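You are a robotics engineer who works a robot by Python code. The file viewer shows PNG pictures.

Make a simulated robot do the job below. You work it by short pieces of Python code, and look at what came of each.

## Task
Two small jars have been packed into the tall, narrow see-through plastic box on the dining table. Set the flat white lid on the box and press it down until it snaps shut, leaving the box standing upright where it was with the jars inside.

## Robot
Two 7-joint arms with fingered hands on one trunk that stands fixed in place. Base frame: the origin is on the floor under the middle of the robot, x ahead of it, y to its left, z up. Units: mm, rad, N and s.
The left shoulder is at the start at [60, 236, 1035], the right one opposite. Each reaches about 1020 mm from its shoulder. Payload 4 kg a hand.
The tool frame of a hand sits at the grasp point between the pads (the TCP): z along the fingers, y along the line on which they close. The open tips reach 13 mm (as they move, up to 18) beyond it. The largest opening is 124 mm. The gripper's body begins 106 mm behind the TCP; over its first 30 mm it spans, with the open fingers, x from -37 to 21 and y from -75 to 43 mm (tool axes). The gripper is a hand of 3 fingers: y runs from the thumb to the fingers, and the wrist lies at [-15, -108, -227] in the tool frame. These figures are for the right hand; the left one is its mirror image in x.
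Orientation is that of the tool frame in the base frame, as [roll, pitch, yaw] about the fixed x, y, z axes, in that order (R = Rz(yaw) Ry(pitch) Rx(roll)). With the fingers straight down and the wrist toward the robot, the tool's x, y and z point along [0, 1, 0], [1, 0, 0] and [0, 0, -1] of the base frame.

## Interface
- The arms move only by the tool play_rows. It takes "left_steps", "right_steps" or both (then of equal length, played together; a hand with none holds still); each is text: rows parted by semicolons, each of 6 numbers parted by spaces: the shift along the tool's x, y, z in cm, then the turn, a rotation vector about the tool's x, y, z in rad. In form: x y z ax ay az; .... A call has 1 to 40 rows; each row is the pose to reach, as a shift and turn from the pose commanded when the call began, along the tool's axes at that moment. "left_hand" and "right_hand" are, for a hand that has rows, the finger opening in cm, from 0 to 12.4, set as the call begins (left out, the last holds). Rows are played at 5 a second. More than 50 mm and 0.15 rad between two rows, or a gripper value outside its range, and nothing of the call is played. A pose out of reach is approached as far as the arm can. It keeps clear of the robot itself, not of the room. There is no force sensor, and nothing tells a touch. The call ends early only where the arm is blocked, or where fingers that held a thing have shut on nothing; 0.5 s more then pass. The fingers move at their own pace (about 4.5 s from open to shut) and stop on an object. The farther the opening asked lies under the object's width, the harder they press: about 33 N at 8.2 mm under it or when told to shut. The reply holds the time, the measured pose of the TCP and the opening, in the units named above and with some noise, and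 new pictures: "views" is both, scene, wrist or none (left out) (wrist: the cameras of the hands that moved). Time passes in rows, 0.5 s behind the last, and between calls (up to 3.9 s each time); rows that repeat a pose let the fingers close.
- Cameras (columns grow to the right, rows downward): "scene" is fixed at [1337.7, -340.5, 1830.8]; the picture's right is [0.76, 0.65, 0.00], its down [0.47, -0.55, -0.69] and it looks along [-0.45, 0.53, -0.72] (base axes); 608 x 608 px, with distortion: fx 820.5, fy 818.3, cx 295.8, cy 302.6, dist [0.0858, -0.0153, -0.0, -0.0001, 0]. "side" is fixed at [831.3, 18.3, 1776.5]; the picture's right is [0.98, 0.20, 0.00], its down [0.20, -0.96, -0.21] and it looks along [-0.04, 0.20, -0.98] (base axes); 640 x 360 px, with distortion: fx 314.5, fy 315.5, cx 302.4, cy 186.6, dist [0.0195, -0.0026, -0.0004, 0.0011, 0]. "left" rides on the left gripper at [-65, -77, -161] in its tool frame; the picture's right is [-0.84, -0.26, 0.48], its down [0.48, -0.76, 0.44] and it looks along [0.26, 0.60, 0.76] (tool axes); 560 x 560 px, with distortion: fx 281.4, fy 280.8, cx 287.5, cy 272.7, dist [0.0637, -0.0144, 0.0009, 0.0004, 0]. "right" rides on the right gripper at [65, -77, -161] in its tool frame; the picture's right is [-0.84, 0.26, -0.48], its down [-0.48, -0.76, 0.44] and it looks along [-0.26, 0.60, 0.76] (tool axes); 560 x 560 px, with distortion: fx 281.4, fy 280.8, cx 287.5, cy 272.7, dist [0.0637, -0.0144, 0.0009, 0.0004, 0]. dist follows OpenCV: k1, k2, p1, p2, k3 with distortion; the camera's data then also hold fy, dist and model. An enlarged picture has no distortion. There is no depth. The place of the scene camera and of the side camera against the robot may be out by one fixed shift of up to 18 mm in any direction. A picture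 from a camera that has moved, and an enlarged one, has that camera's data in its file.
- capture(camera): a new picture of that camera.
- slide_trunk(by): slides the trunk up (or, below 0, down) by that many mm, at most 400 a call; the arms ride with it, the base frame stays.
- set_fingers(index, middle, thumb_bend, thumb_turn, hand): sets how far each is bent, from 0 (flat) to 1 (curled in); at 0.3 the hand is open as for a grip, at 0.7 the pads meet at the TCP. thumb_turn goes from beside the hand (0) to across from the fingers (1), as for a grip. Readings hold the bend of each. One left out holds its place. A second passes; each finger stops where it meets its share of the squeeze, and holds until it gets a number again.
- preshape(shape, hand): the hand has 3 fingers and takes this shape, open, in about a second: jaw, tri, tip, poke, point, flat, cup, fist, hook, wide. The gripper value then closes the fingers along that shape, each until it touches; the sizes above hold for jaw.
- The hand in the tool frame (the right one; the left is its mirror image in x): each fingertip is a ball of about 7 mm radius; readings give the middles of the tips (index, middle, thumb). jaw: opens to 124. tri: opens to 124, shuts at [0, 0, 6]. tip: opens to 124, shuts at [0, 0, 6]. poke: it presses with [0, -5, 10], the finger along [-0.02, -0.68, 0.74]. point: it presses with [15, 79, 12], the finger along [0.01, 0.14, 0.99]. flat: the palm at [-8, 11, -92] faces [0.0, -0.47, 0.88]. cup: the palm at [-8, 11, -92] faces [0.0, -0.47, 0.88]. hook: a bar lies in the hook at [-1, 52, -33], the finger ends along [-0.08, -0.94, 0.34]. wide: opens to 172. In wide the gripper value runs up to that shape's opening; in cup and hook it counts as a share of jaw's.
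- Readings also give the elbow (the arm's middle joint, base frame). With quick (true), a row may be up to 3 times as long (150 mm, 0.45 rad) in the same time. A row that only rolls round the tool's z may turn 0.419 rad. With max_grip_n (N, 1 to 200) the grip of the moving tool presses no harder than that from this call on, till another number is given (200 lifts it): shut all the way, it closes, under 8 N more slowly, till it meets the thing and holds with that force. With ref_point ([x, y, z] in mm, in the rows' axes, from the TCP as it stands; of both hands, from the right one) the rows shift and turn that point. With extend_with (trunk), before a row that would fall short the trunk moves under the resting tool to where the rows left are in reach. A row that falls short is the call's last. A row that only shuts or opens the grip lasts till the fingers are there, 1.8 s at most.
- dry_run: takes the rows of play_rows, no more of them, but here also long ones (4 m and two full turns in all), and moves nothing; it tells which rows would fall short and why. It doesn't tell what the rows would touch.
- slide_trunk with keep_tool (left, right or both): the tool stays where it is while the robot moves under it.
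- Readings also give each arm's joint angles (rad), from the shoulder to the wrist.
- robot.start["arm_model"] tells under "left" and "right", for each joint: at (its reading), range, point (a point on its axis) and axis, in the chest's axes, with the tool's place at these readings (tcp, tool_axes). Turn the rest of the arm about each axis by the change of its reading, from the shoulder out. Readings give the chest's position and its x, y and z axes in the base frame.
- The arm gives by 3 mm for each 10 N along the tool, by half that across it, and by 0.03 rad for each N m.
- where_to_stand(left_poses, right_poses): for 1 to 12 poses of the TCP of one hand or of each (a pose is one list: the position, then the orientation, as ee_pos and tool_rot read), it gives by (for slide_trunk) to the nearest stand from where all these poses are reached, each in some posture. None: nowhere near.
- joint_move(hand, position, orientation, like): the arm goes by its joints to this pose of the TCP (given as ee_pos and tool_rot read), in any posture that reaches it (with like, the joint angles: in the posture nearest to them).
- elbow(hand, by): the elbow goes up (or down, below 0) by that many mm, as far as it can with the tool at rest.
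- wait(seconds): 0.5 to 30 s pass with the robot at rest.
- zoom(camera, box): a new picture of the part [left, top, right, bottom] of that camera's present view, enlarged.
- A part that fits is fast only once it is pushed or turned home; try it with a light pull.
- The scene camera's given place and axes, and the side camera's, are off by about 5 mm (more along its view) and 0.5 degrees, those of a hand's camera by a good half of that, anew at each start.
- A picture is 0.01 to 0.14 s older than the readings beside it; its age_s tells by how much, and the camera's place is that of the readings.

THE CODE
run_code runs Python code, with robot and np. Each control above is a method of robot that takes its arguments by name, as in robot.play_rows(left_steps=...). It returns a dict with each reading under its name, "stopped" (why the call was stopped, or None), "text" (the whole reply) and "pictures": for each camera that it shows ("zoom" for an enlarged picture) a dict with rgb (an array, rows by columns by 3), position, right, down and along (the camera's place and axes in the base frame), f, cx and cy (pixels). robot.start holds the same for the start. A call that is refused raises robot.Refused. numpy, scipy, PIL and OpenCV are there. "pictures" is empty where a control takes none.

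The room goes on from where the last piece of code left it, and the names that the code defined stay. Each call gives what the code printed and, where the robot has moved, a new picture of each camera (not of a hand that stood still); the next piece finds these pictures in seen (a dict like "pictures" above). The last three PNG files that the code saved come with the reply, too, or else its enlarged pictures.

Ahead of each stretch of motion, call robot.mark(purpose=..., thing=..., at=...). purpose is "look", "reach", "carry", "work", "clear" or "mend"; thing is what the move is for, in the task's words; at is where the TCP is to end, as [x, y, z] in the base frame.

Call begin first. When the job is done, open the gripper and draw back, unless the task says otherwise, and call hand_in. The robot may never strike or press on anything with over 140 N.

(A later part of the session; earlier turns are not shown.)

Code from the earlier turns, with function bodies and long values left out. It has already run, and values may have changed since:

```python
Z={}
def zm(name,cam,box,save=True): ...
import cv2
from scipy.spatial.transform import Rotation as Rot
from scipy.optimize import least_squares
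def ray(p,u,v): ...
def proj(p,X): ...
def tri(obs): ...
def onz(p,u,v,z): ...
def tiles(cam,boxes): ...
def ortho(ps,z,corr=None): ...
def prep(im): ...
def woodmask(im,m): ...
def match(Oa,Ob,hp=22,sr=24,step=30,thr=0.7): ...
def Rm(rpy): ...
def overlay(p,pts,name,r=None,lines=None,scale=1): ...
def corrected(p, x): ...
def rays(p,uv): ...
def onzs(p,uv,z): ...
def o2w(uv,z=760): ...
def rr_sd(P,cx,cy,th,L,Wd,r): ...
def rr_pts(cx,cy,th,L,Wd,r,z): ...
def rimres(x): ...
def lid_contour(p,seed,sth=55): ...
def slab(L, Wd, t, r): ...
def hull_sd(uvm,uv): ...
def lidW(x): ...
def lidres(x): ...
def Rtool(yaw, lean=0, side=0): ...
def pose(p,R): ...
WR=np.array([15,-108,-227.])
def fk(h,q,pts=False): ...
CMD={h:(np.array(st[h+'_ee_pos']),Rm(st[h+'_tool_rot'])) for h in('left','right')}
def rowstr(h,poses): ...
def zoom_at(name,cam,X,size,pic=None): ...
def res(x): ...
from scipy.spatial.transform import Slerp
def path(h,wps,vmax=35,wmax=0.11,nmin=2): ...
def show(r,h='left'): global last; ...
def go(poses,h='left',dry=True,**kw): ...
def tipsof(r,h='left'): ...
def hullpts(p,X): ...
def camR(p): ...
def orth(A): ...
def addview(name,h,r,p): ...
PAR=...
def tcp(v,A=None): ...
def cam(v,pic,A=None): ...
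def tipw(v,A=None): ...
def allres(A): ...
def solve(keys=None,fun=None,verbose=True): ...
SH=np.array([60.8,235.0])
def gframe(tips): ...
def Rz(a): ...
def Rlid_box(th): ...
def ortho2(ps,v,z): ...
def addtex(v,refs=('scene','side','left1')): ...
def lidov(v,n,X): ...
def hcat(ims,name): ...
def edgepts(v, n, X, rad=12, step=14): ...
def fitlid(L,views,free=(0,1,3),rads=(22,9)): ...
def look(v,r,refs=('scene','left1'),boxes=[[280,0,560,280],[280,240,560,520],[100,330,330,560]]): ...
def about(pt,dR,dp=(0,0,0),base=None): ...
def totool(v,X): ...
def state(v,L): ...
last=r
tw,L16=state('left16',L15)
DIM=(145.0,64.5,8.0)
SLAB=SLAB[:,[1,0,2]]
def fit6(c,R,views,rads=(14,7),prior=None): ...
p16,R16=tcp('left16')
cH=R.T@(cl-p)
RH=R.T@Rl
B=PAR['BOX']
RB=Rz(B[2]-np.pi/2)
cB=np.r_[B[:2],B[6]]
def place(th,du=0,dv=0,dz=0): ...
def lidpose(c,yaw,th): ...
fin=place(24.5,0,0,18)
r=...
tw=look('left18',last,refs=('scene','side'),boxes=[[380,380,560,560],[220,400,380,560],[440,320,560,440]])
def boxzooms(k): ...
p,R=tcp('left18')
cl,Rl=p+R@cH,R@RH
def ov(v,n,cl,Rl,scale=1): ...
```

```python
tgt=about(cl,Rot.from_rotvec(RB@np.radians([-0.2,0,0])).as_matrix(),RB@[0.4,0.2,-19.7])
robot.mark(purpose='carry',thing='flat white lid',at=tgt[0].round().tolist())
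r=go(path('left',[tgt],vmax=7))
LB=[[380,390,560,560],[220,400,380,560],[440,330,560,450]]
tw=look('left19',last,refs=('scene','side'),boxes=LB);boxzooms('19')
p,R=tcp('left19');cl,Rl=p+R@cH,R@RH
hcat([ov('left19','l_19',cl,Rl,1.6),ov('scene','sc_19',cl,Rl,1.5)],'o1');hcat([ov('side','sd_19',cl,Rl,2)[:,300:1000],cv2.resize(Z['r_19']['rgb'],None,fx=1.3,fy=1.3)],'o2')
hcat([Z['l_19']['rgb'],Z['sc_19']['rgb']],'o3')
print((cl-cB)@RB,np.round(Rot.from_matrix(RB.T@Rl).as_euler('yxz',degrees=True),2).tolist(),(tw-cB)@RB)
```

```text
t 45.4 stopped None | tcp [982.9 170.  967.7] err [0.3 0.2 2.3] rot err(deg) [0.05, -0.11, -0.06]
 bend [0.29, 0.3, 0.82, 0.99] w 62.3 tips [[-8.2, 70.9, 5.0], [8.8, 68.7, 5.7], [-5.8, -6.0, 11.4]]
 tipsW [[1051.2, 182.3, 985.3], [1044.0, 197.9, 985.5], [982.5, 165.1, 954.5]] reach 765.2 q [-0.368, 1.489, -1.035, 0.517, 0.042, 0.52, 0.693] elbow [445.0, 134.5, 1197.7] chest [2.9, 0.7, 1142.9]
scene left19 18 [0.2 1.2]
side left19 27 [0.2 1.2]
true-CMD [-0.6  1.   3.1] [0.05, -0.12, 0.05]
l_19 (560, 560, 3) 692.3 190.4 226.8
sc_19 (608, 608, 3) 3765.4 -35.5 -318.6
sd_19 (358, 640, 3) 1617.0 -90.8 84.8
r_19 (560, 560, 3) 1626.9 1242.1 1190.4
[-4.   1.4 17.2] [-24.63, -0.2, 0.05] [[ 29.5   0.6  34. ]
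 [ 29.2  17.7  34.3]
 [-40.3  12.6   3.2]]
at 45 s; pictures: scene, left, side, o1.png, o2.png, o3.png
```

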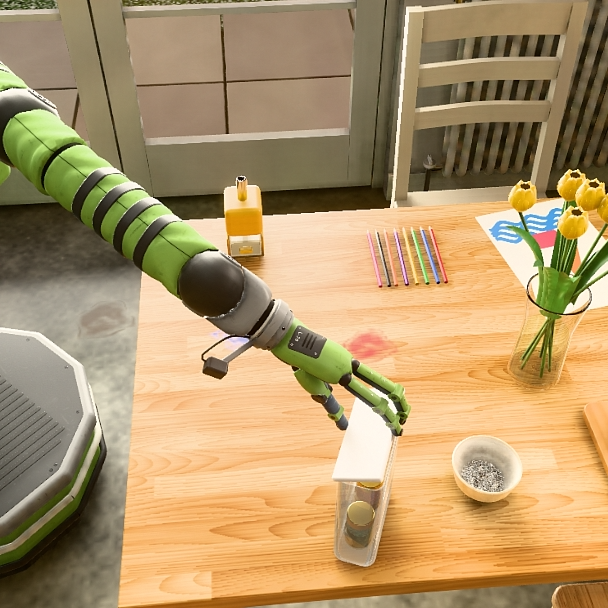

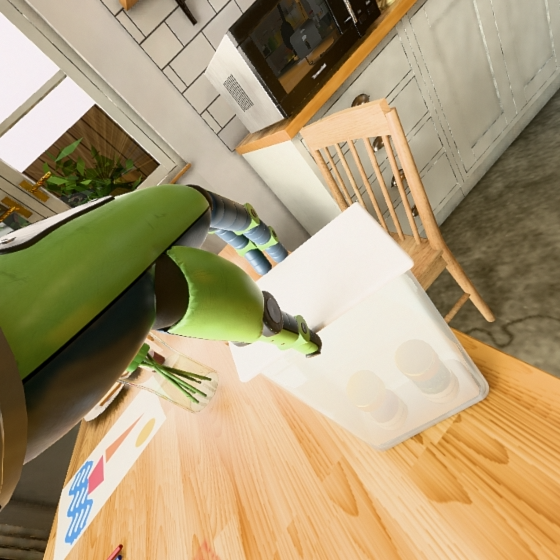

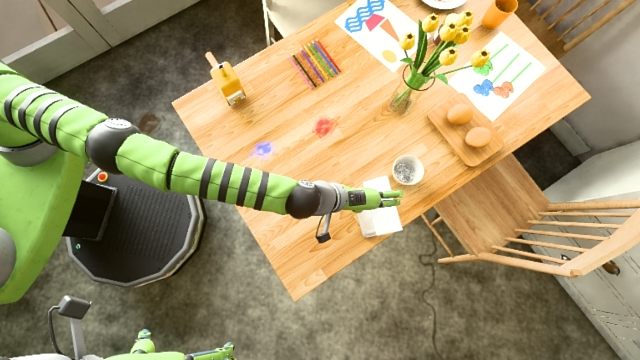

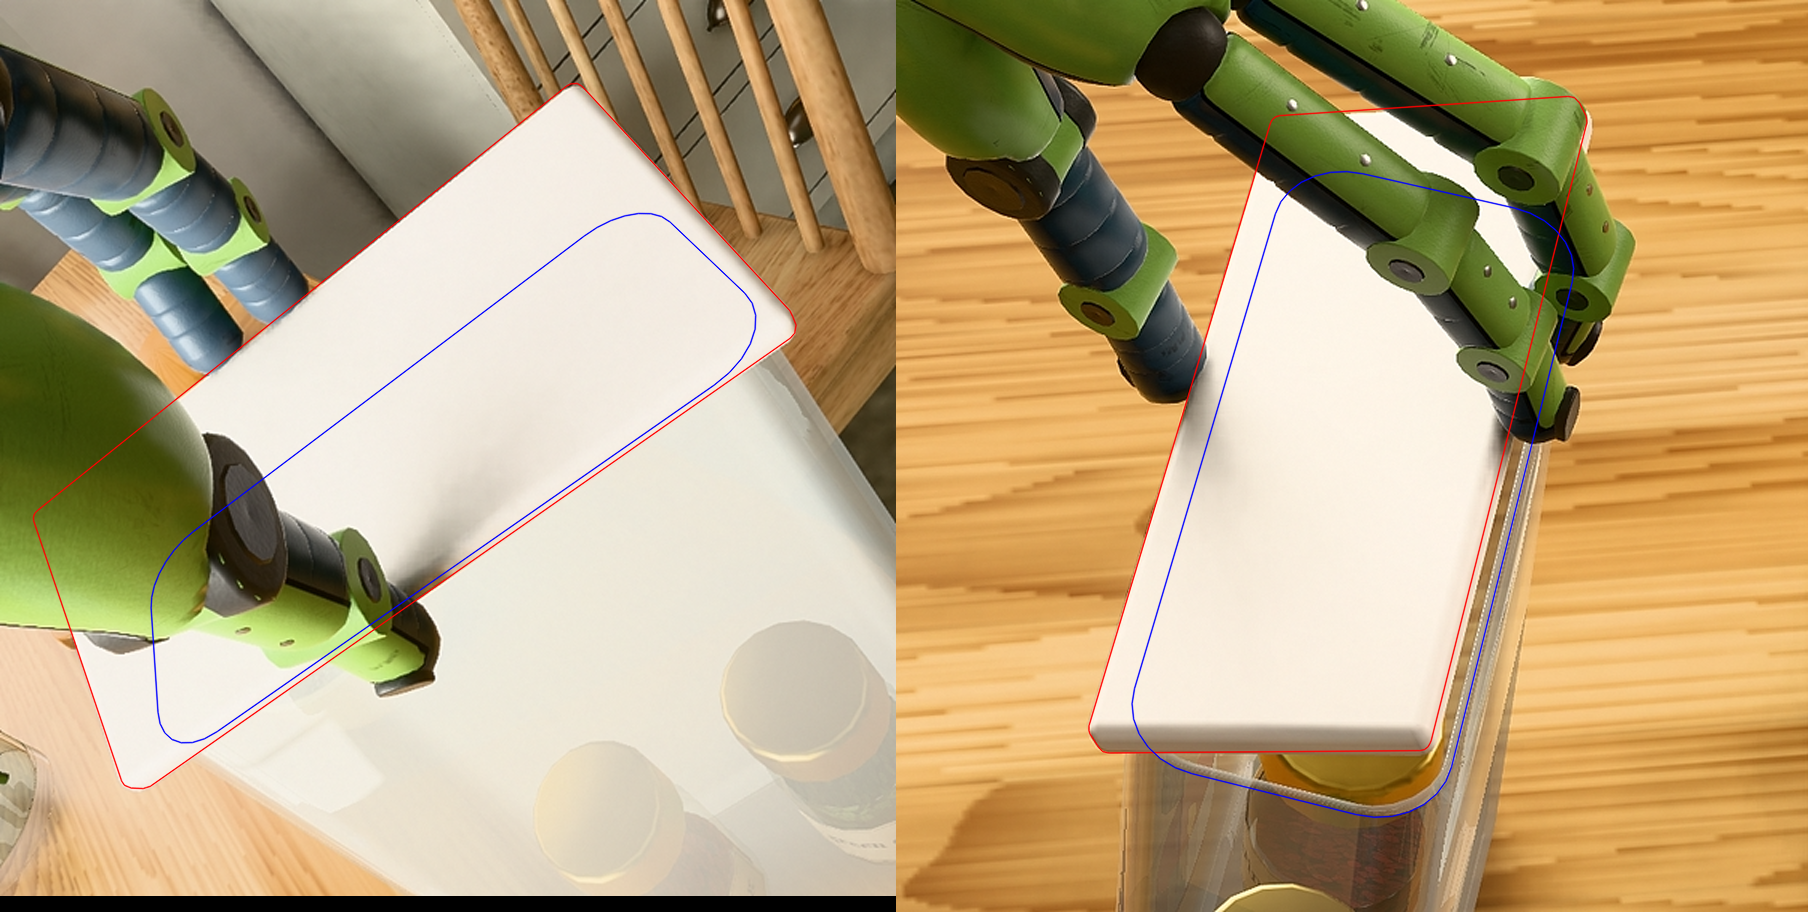

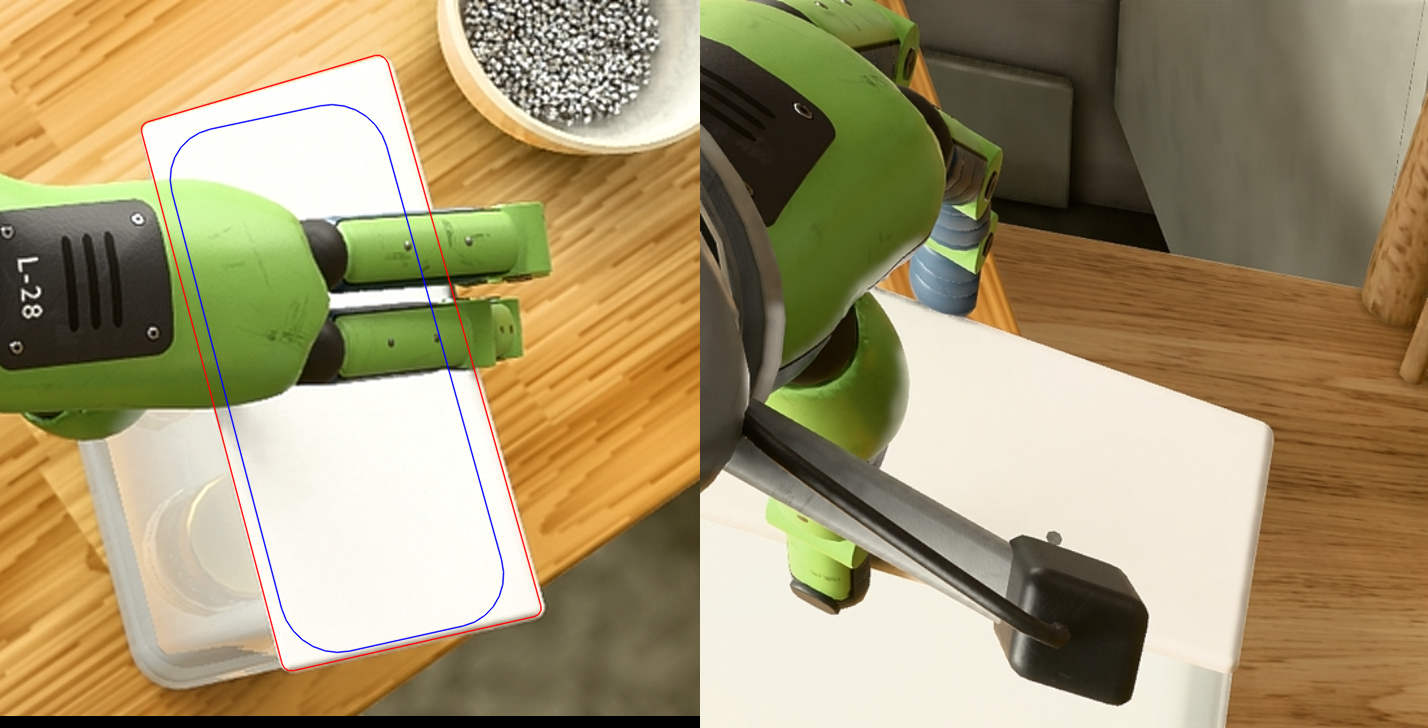

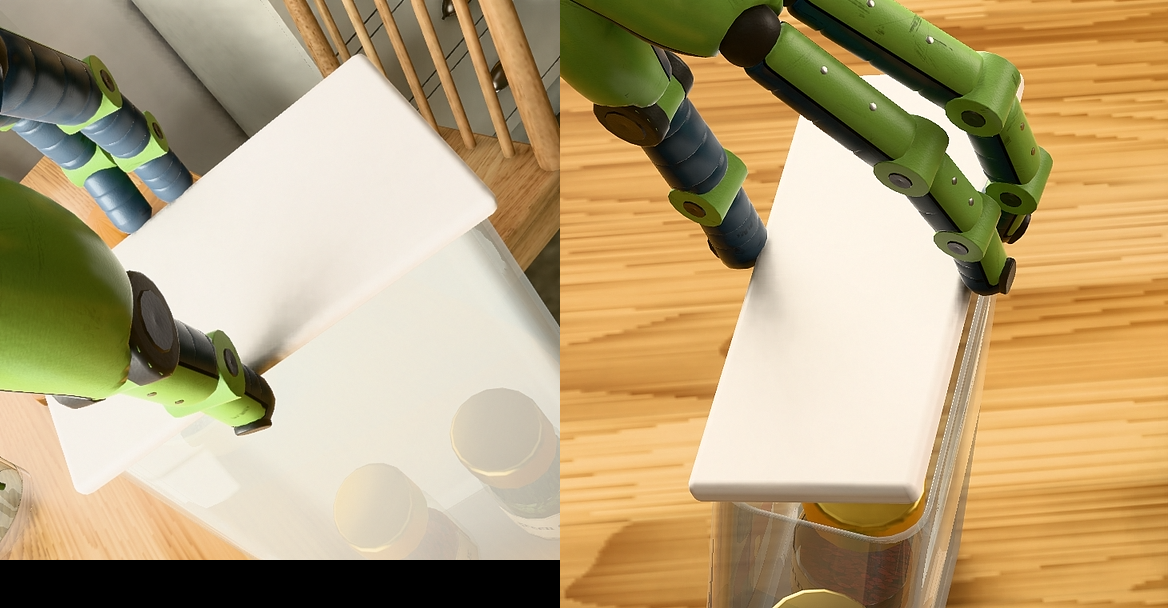

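```python
r=go(path('left',[(CMD['left'][0]+RB@[-1.0,-1.2,-1.4],CMD['left'][1])]))
zm('sc_pre','scene',[310,372,430,505],False)
r=robot.set_fingers(index=0.25,middle=0.25,hand='left');show(r)
if r['left_fingertips'][2][1]>-2.5:
    r=robot.set_fingers(thumb_bend=0.4,hand='left');show(r)
tw=look('left20',last,refs=('scene','side'),boxes=LB);boxzooms('20')
cl,Rl=cB+[0,0,4],RB
hcat([ov('left20','l_20',cl,Rl,1.6),ov('scene','sc_20',cl,Rl,1.5)],'o1');hcat([ov('side','sd_20',cl,Rl,2)[:,300:1000],cv2.resize(Z['r_20']['rgb'],None,fx=1.3,fy=1.3)],'o2')
hcat([Z['l_20']['rgb'],Z['sc_20']['rgb']],'o3');print((tw-cB)@RB)
```

```text
t 46.3 stopped None | tcp [982.9 170.  968.6] err [0.7 1.7 4.6] rot err(deg) [0.05, -0.11, -0.06]
 bend [0.29, 0.3, 0.82, 0.99] w 62.3 tips [[-8.2, 70.9, 5.0], [8.8, 68.7, 5.7], [-5.8, -6.0, 11.4]]
 tipsW [[1051.2, 182.3, 986.2], [1044.0, 197.9, 986.4], [982.5, 165.1, 955.4]] reach 765.4 q [-0.37, 1.492, -1.037, 0.517, 0.042, 0.518, 0.698] elbow [446.4, 133.8, 1196.7] chest [2.7, 0.7, 1143.0]
sc_pre (608, 608, 3) 3765.4 -35.5 -318.6
t 47.4 stopped None | tcp [981.7 169.2 966.3] err [-0.5  0.9  2.3] rot err(deg) [0.05, -0.11, -0.06]
 bend [0.25, 0.25, 0.78, 0.99] w 68.9 tips [[-8.3, 78.5, 2.1], [9.7, 78.6, 4.5], [-4.7, -4.1, 11.5]]
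 tipsW [[1056.1, 182.9, 989.1], [1051.2, 200.4, 988.5], [982.7, 165.8, 953.7]] reach 764.2 q [-0.368, 1.492, -1.037, 0.517, 0.042, 0.518, 0.698] elbow [442.0, 132.1, 1192.8] chest [2.9, 0.7, 1142.9]
scene left20 16 [0. 1.]
side left20 28 [0.1 1.1]
true-CMD [-0.2  0.8  2. ] [0.13, -0.08, -0.01]
l_20 (560, 560, 3) 692.3 190.4 226.8
sc_20 (608, 608, 3) 3765.4 -35.5 -318.6
sd_20 (358, 640, 3) 1617.0 -90.8 84.8
r_20 (560, 560, 3) 1626.9 1242.1 1190.4
[[ 34.9  -2.2  36.7]
 [ 37.5  15.7  36.2]
 [-39.1  11.9   1.3]]
at 47 s; pictures: scene, left, side, o1.png, o2.png, o3.png
```

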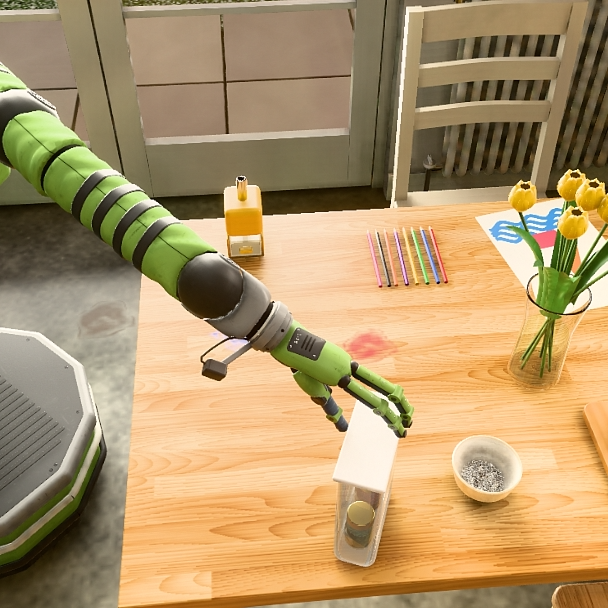

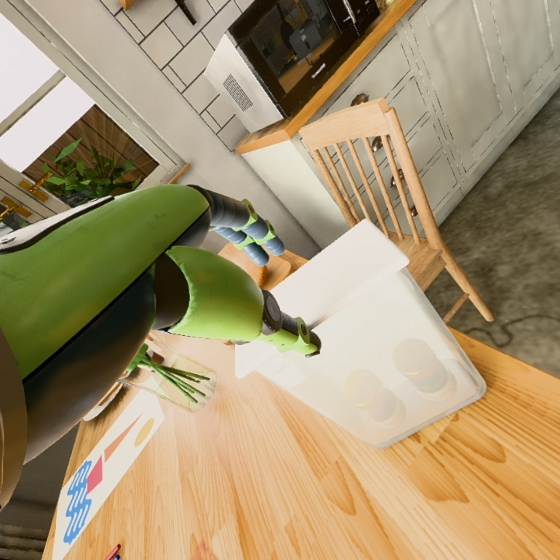

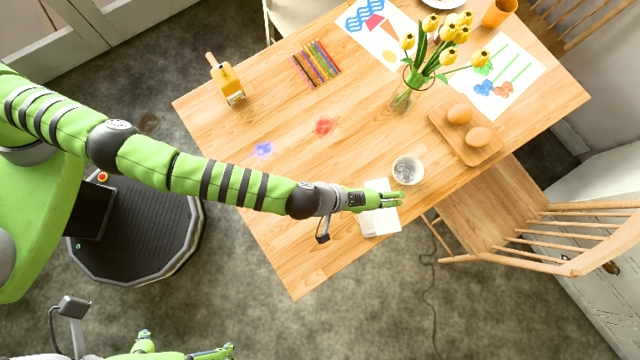

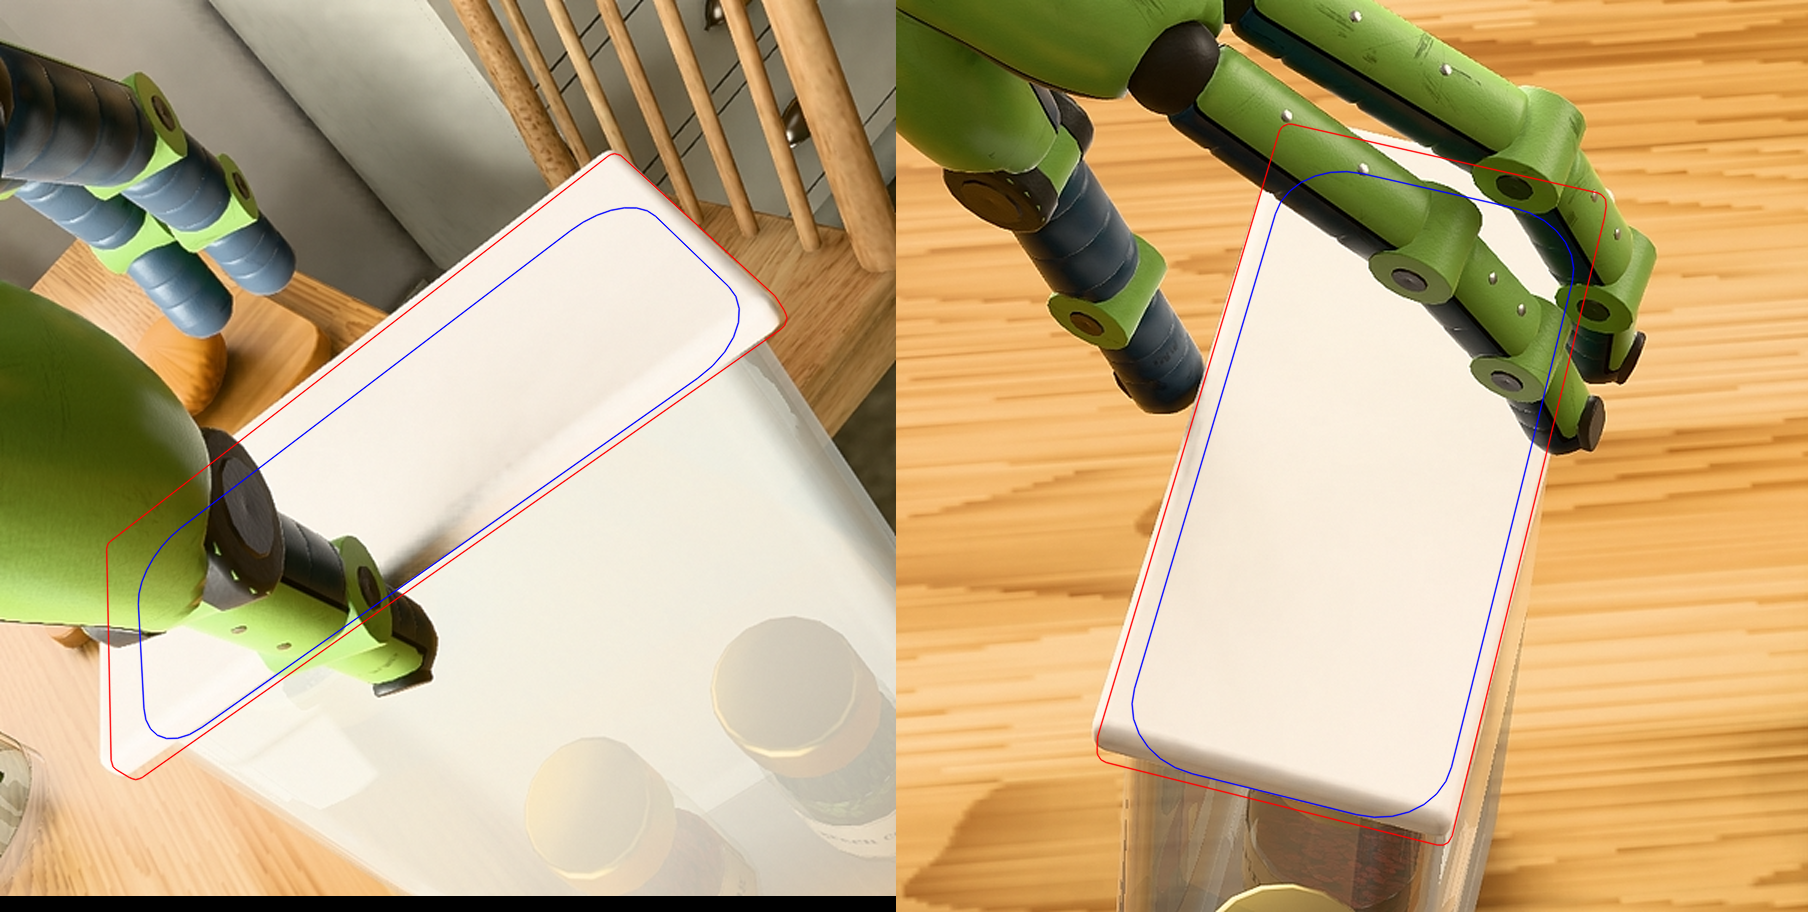

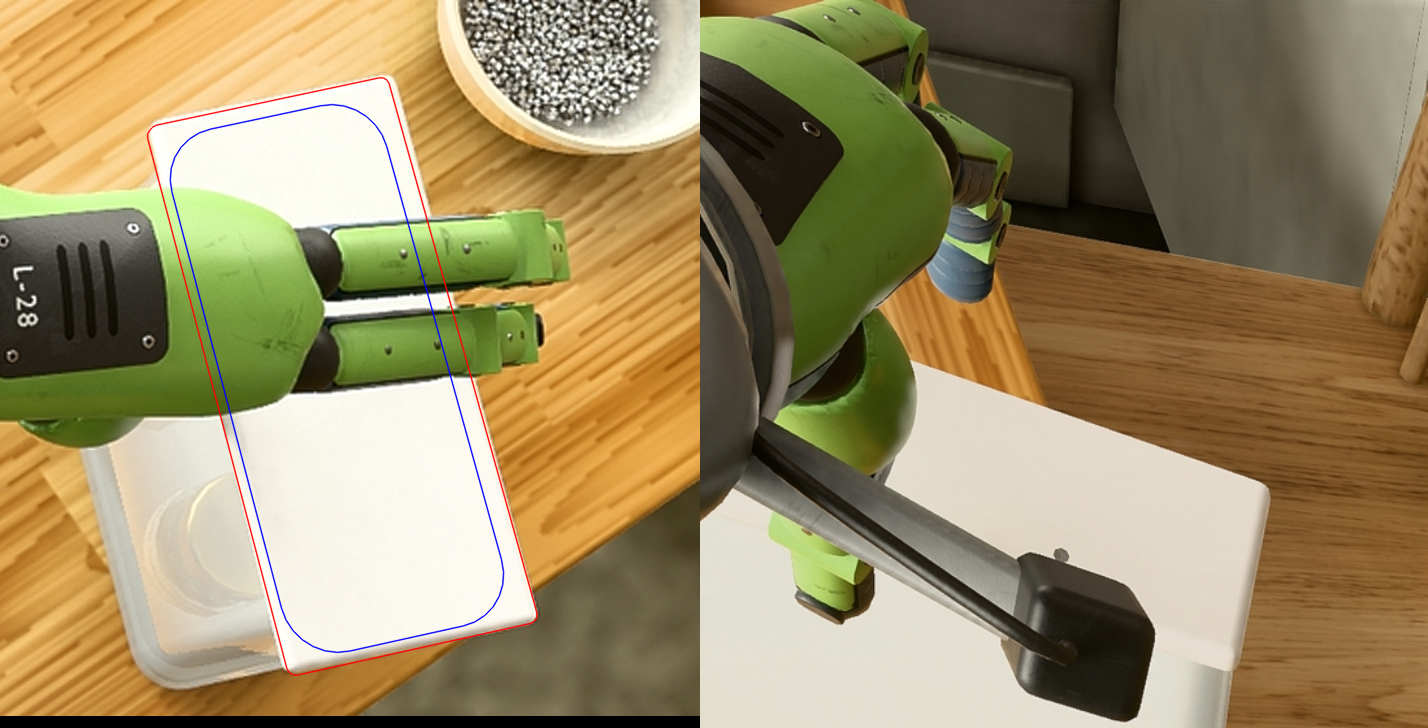

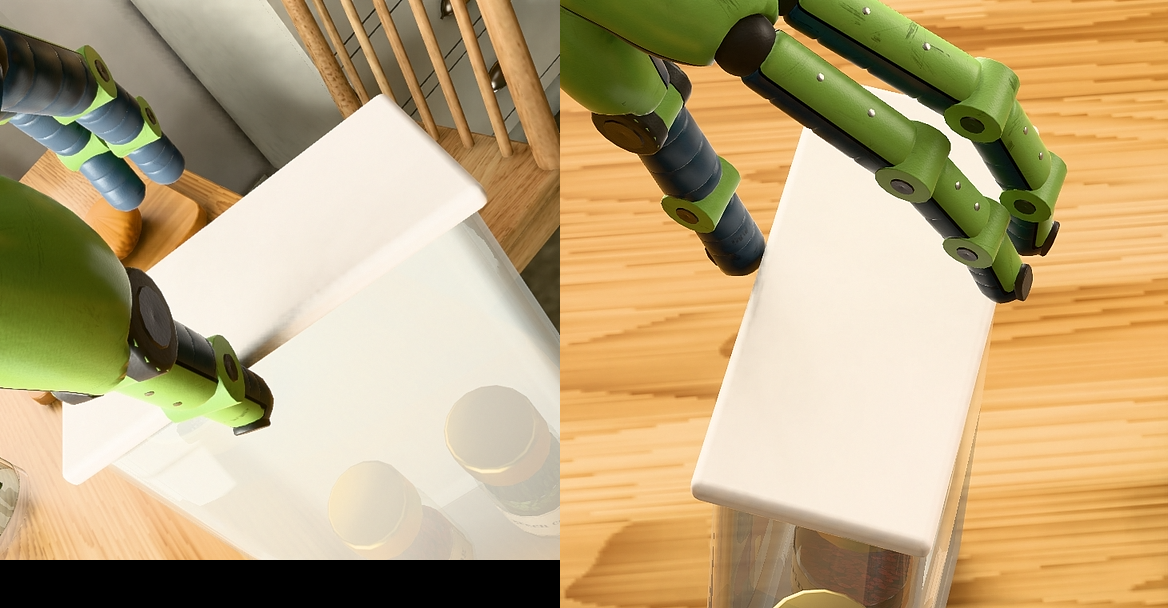

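```python
from scipy.ndimage import map_coordinates,gaussian_filter
def edgepts(v,n,X,rad=5,step=12):
    q=cam(v,Z[n]);uv=proj(q,hullpts(q,X));im=gaussian_filter(q['rgb'].astype(float),(0.6,0.6,0));out=[];cen=uv.mean(0);t=np.arange(-rad,rad+.01,0.25)
    for a,b in zip(uv,np.roll(uv,-1,0)):
        Ln=np.linalg.norm(b-a)
        if Ln<30: continue
        d=(b-a)/Ln;nn=np.array([d[1],-d[0]]);nn*=np.sign(nn@(a-cen))
        for s in np.arange(8,Ln-8,step):
            P=a+d*s+t[:,None]*nn;V=np.stack([map_coordinates(im[...,k],P[:,::-1].T,order=1) for k in range(3)],1)
            if V[:4,0].min()<150 or (V[:4,0]-V[:4,2]).max()>60 or (V[:,1]-V[:,0]).max()>6 or V[-4:,0].mean()<70: continue
            g=-np.gradient(V[:,2]);k=np.argmax(g)
            if g[k]>4 and 0<k<len(t)-1: out.append(P[k])
    return np.array(out)
def lidonbox(k,v,c0):
    cl,Rl=fit6(c0,RB,([(v,'l_'+k)] if v else [])+[('scene','sc_'+k),('side','sd_'+k)],rads=(8,5,4))
    print('lid in box frame',np.round((cl-cB)@RB,2).tolist(),np.round(Rot.from_matrix(RB.T@Rl).as_euler('xyz',degrees=True),2).tolist());return cl,Rl
c20,R20=lidonbox('20','left20',cB+RB@[0,1,5.3]);lidonbox('20',None,c20)
zm('sc_end20','scene',[310,435,412,537],False)
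hcat([ov('left20','l_20',c20,R20,1.4),ov('scene','sc_end20',c20,R20,1.3)],'o1')
print((tw-c20)@R20)
```

```text
[41, 55, 42] [1023.1  171.   958.3] [0.09, -0.45, 23.21] med 0.14
lid in box frame [-0.3, 0.45, 6.18] [0.09, -0.45, -0.73]
[51, 42] [1023.1  170.8  958.9] [0.38, -1.97, 23.24] med 0.14
lid in box frame [-0.37, 0.26, 6.81] [0.38, -1.97, -0.71]
sc_end20 (608, 608, 3) 4910.4 -84.7 -790.3
[[ 35.5  -2.2  30.2]
 [ 37.8  15.8  29.7]
 [-39.   11.   -4.6]]
at 47 s; pictures: o1.png
```

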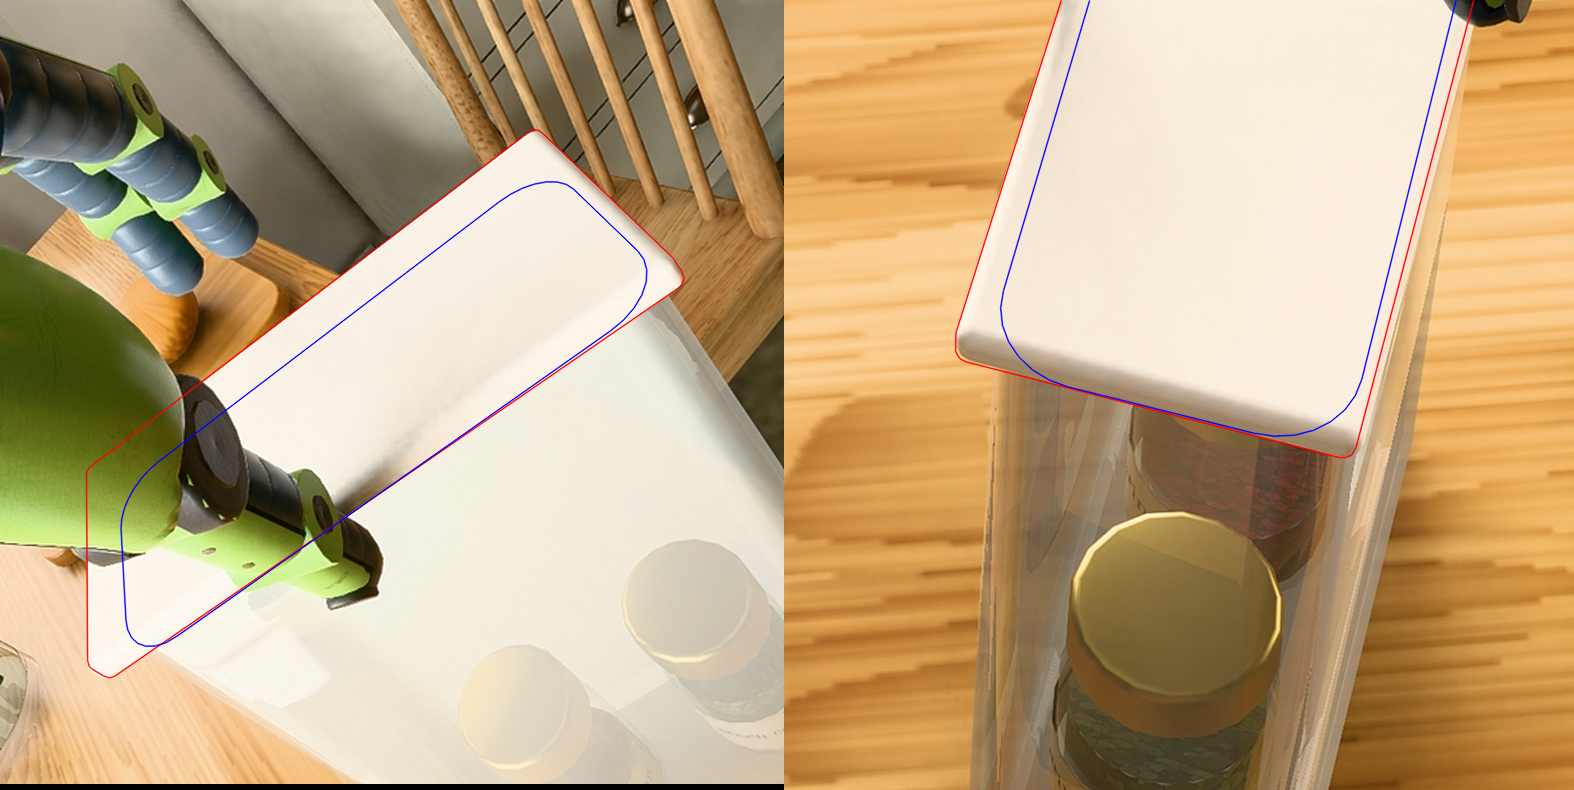

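```python
Rp=Rtool(17,34);tipP=np.array([0.5,7,5.]);top=np.r_[B[:2],c20[2]+4]
OFF=np.array([-0.3,0.5,2.3])
pp=top+[0,0,6.5]-Rp@tipP-OFF
print(pp,np.linalg.norm(pp+Rp@WR-[*SH,1144]))
robot.mark(purpose='reach',thing='flat white lid',at=pp.round().tolist())
p0,R0=CMD['left'];sl=Slerp([0,1],Rot.from_matrix([R0,Rp]))
r=go(path('left',[(p0+RB@[-9,0,3],sl(0.06).as_matrix()),(p0+RB@[-6,-2,35],sl(0.45).as_matrix()),(pp+[0,0,42],Rp)],vmax=16,wmax=0.05),max_grip_n=200)
r=robot.set_fingers(index=0.69,middle=0.69,thumb_bend=0.3,hand='left');show(r)
zm('sc_21','scene',[290,340,440,505]);
```

```text
[1015.8  167.2  966.7] 754.3038294950773
t 49.5 stopped None | tcp [1016.2  167.7 1008.8] err [0.4 0.5 0.1] rot err(deg) [0.08, 0.13, 0.03]
 bend [0.25, 0.25, 0.39, 0.99] w 68.7 tips [[-8.3, 78.5, 2.1], [8.8, 80.7, 5.6], [-5.2, -4.7, 10.4]]
 tipsW [[1082.1, 179.1, 1050.8], [1080.7, 196.6, 1049.2], [1019.5, 163.3, 997.5]] reach 753.2 q [-0.457, 1.534, -1.278, 0.679, 0.072, 0.199, 0.939] elbow [432.3, 101.4, 1196.9] chest [2.9, 0.7, 1142.9]
t 50.9 stopped None | tcp [1016.3  167.7 1008.8] err [0.5 0.5 0.1] rot err(deg) [0.1, 0.08, 0.09]
 bend [0.67, 0.64, 0.32, 0.99] w 65.0 tips [[-9.0, 10.6, 5.8], [9.2, 15.1, 5.7], [1.9, -68.5, 1.9]]
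 tipsW [[1030.4, 162.6, 1009.9], [1028.6, 181.1, 1012.5], [962.4, 153.2, 969.0]] reach 753.3 q [-0.457, 1.534, -1.279, 0.679, 0.072, 0.197, 0.941] elbow [432.6, 103.4, 1194.5] chest [2.8, 0.7, 1142.9]
sc_21 (608, 608, 3) 3033.6 48.9 -138.5
at 51 s; pictures: scene, left, side, sc_21.png
```

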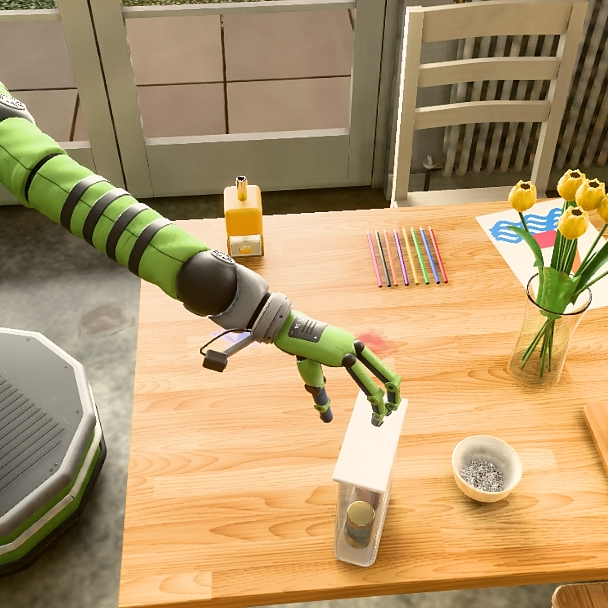

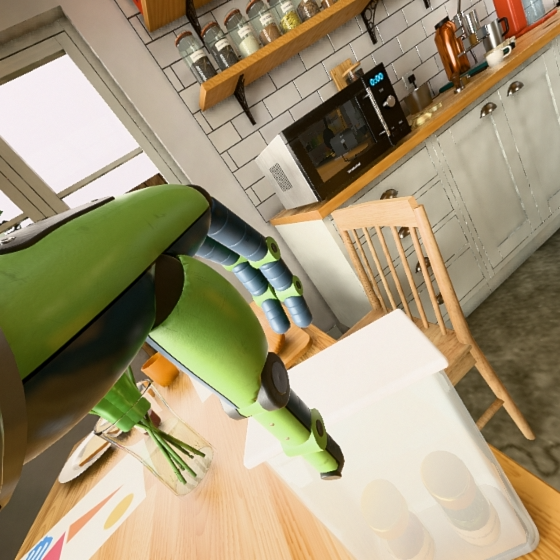

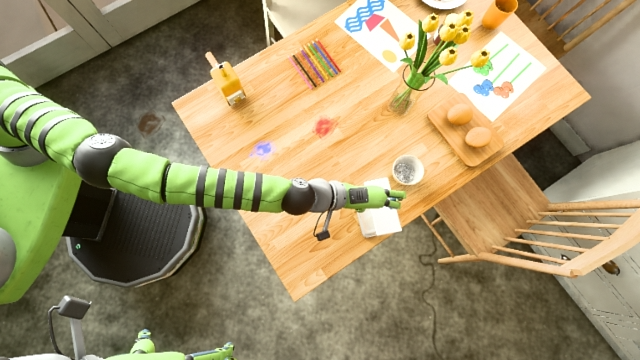

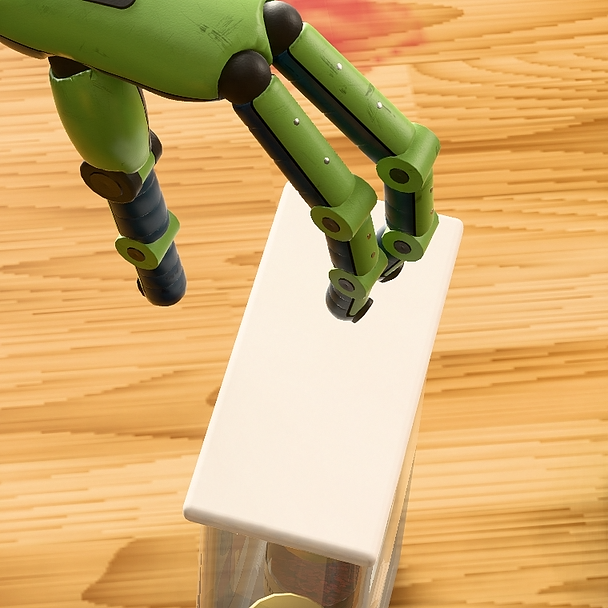

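```python
r=go(path('left',[(CMD['left'][0]+RB@[-2.5,0.5,-39.5],CMD['left'][1])],vmax=14))
print((tipsof(last)-c20)@RB)
def chk(k):
    zm('sc_'+k,'scene',[310,372,430,505],False);zm('sd_'+k,'side',[350,170,415,240],False);zm('l_'+k,'left',[190,225,430,465],False);zm('scb_'+k,'scene',[280,340,460,580],False)
    cl,Rl=lidonbox(k,None,c20);hcat([Z['l_'+k]['rgb'],ov('scene','sc_'+k,c20,R20),Z['scb_'+k]['rgb']],'o1');return cl,Rl
chk('22');
```

```text
t 52.4 stopped None | tcp [1011.8  168.6  971.4] err [-1.5  2.   2.2] rot err(deg) [0.02, 0.12, -0.09]
 bend [0.69, 0.69, 0.32, 0.99] w 63.2 tips [[-8.3, 8.3, 5.3], [8.6, 8.7, 4.3], [2.1, -69.3, 2.5]]
 tipsW [[1023.6, 163.5, 971.6], [1018.5, 179.6, 972.7], [957.5, 154.3, 930.7]] reach 749.8 q [-0.456, 1.602, -1.335, 0.7, 0.089, 0.157, 1.007] elbow [433.0, 97.4, 1174.6] chest [2.8, 0.6, 1142.9]
[[ -2.5  -7.   13.4]
 [ -0.7   9.8  14.4]
 [-66.7  11.4 -27.6]]
sc_22 (608, 608, 3) 3765.4 -35.5 -318.6
sd_22 (358, 640, 3) 1617.0 -90.8 84.8
l_22 (560, 560, 3) 665.4 228.6 114.6
scb_22 (608, 608, 3) 2094.6 115.2 -95.5
[73, 47] [1023.4  171.   958.5] [-0.19, -0.43, 22.88] med 0.28
lid in box frame [0.03, 0.37, 6.4] [-0.19, -0.43, -1.07]
at 52 s; pictures: scene, left, side, o1.png
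```

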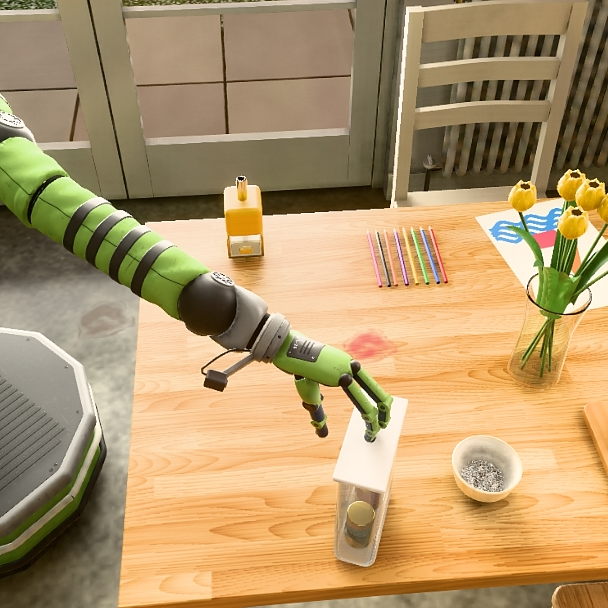

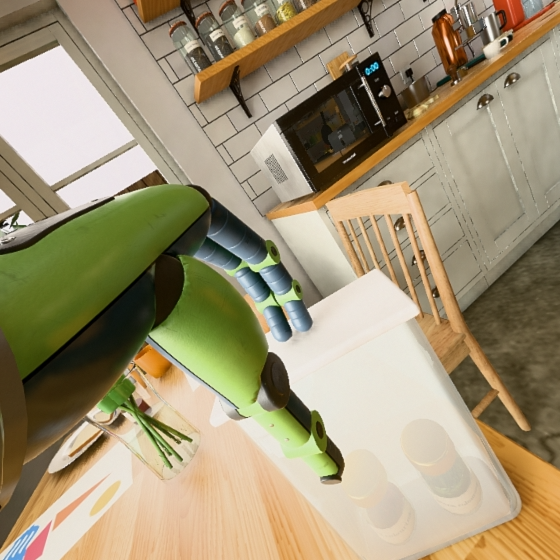

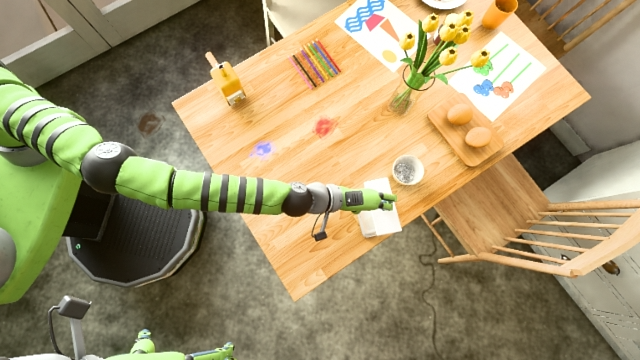

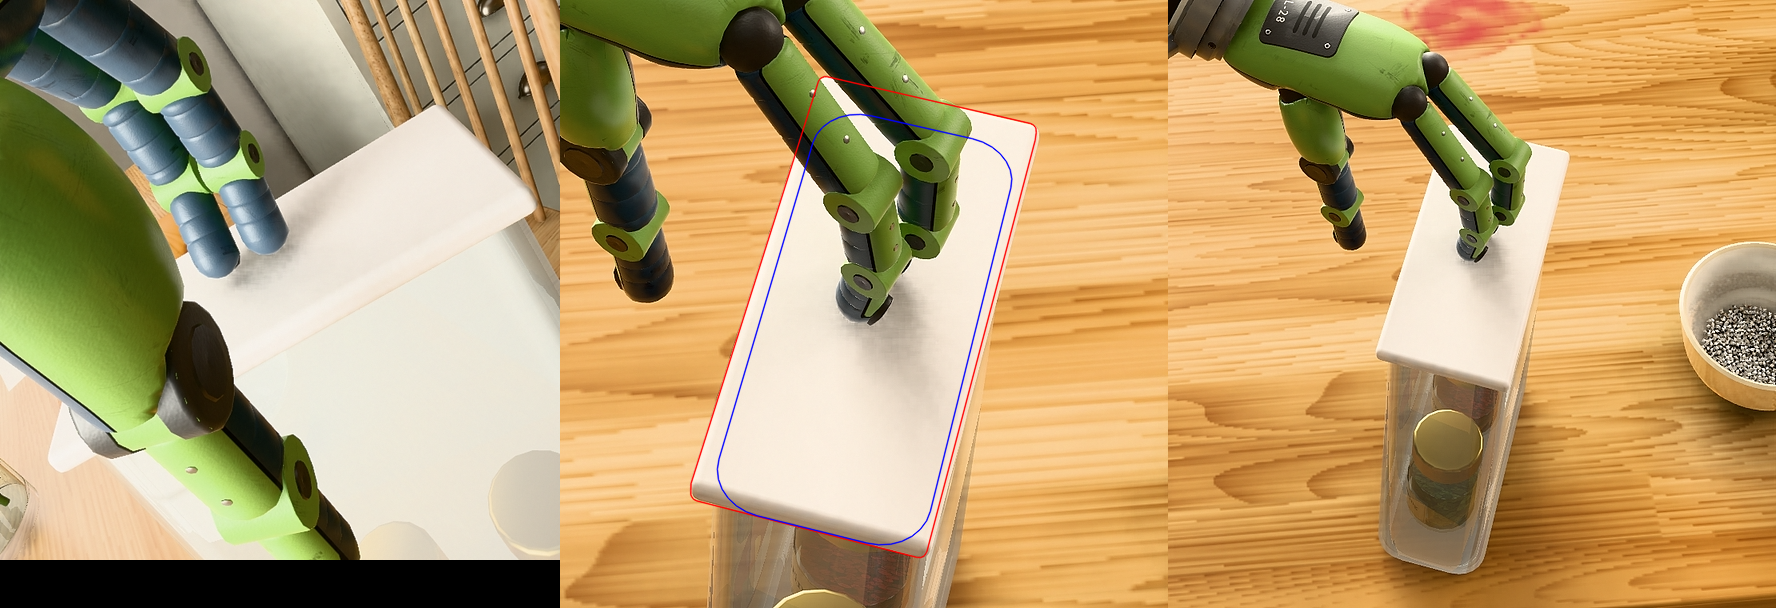

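```python
t=CMD['left'][0]+RB@[0.8,-0.5,-13]
robot.mark(purpose='work',thing='flat white lid',at=t.round().tolist())
r=go(path('left',[(t,CMD['left'][1])],vmax=3.5))
print((tipsof(last)-c20)@RB);chk('23');
```

```text
t 54.2 stopped None | tcp [1014.4  168.2  969. ] err [ 0.2  1.7 12.8] rot err(deg) [0.56, -0.86, -0.15]
 bend [0.69, 0.68, 0.32, 0.99] w 62.6 tips [[-8.2, 7.9, 5.7], [9.4, 8.4, 6.6], [2.1, -69.3, 2.5]]
 tipsW [[1026.1, 163.2, 968.8], [1021.9, 180.3, 968.5], [960.8, 154.4, 927.2]] reach 751.6 q [-0.449, 1.627, -1.374, 0.682, 0.098, 0.157, 1.04] elbow [435.8, 93.7, 1164.6] chest [2.0, -0.2, 1143.8]
[[ -0.4  -8.4  10.6]
 [  2.7   9.   10.2]
 [-63.7  10.1 -31. ]]
sc_23 (608, 608, 3) 3765.4 -35.5 -318.6
sd_23 (358, 640, 3) 1617.0 -90.8 84.8
l_23 (560, 560, 3) 665.4 228.6 114.6
scb_23 (608, 608, 3) 2094.6 115.2 -95.5
[69, 45] [1026.4  171.6  958. ] [-0.54, 0.29, 22.82] med 0.28
lid in box frame [2.93, -0.34, 5.95] [-0.54, 0.29, -1.12]
at 54 s; pictures: scene, side, o1.png
```

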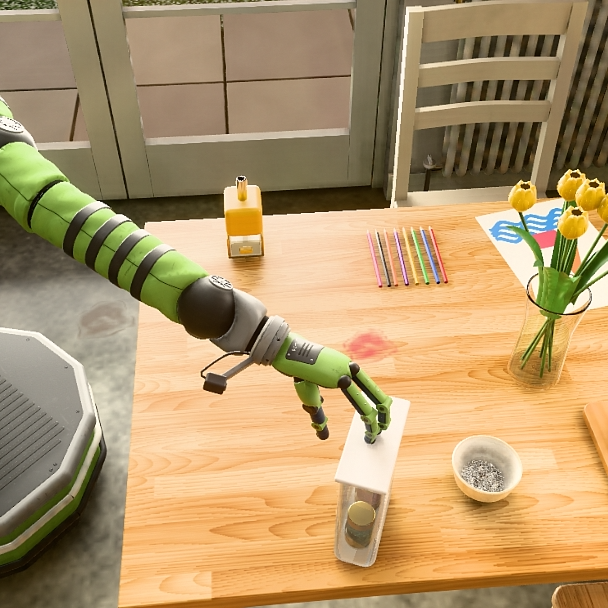

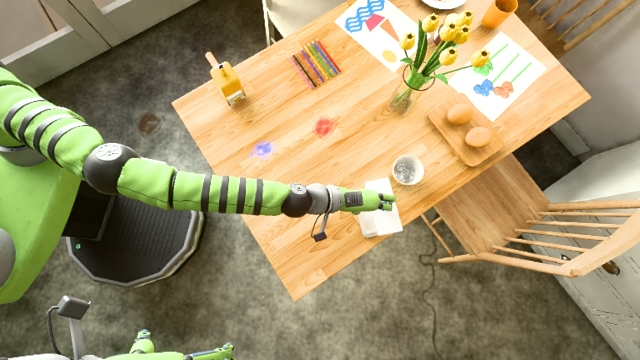

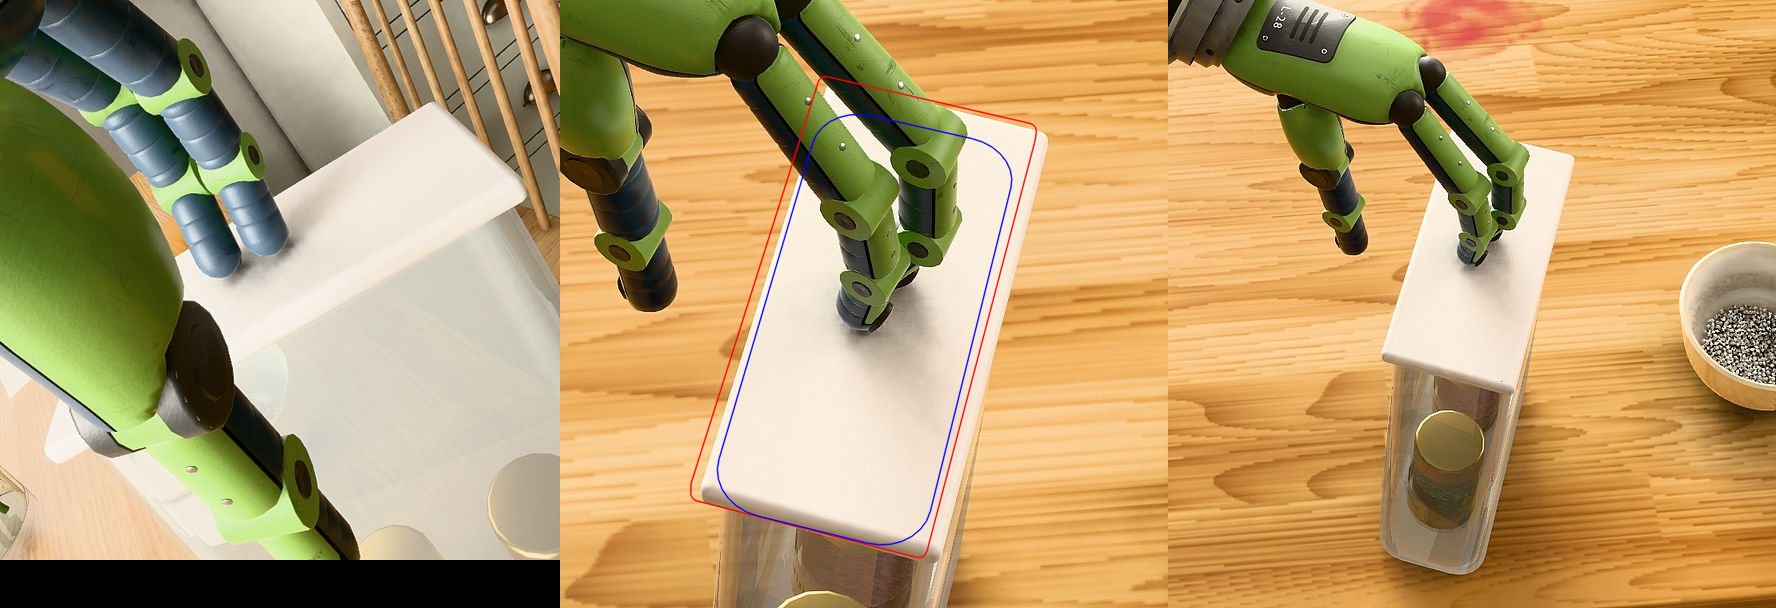

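```python
tw=look('left23',last,refs=('scene','side'),boxes=[[190,440,370,560],[460,420,560,560],[170,380,290,500]])
c23,R23=lidonbox('23','left23',c20+RB@[3,-0.5,0])
zm('l_edge23','left',[350,260,450,360],False);zm('l_edge23b','left',[195,370,295,470],False);zm('sc_end23','scene',[310,435,412,537],False);zm('r_23','right',[65,60,165,160],False);zm('sc_base23','scene',[310,480,412,582],False)
hcat([Z['l_edge23']['rgb'],Z['l_edge23b']['rgb'],ov('left23','l_23',c23,R23)],'o1');hcat([Z['sc_end20']['rgb'],Z['sc_end23']['rgb']],'o2');hcat([Z['r_20']['rgb'],Z['r_23']['rgb']],'o3')
```

```text
scene left23 8 [0.2 0.3]
side left23 9 [0.  0.8]
true-CMD [-0.1  1.2 12.7] [0.49, -0.81, -0.06]
[32, 70, 45] [1026.3  171.8  957.9] [-0.43, 0.82, 22.84] med 0.29
lid in box frame [2.98, -0.16, 5.8] [-0.43, 0.82, -1.11]
l_edge23 (560, 560, 3) 1586.1 -343.7 71.6
l_edge23b (560, 560, 3) 1596.1 517.8 -538.0
sc_end23 (608, 608, 3) 4910.4 -84.7 -790.3
r_23 (560, 560, 3) 1626.9 1242.1 1190.4
sc_base23 (608, 608, 3) 4914.3 -84.3 -1056.7
at 54 s; pictures: o1.png, o2.png, o3.png
```

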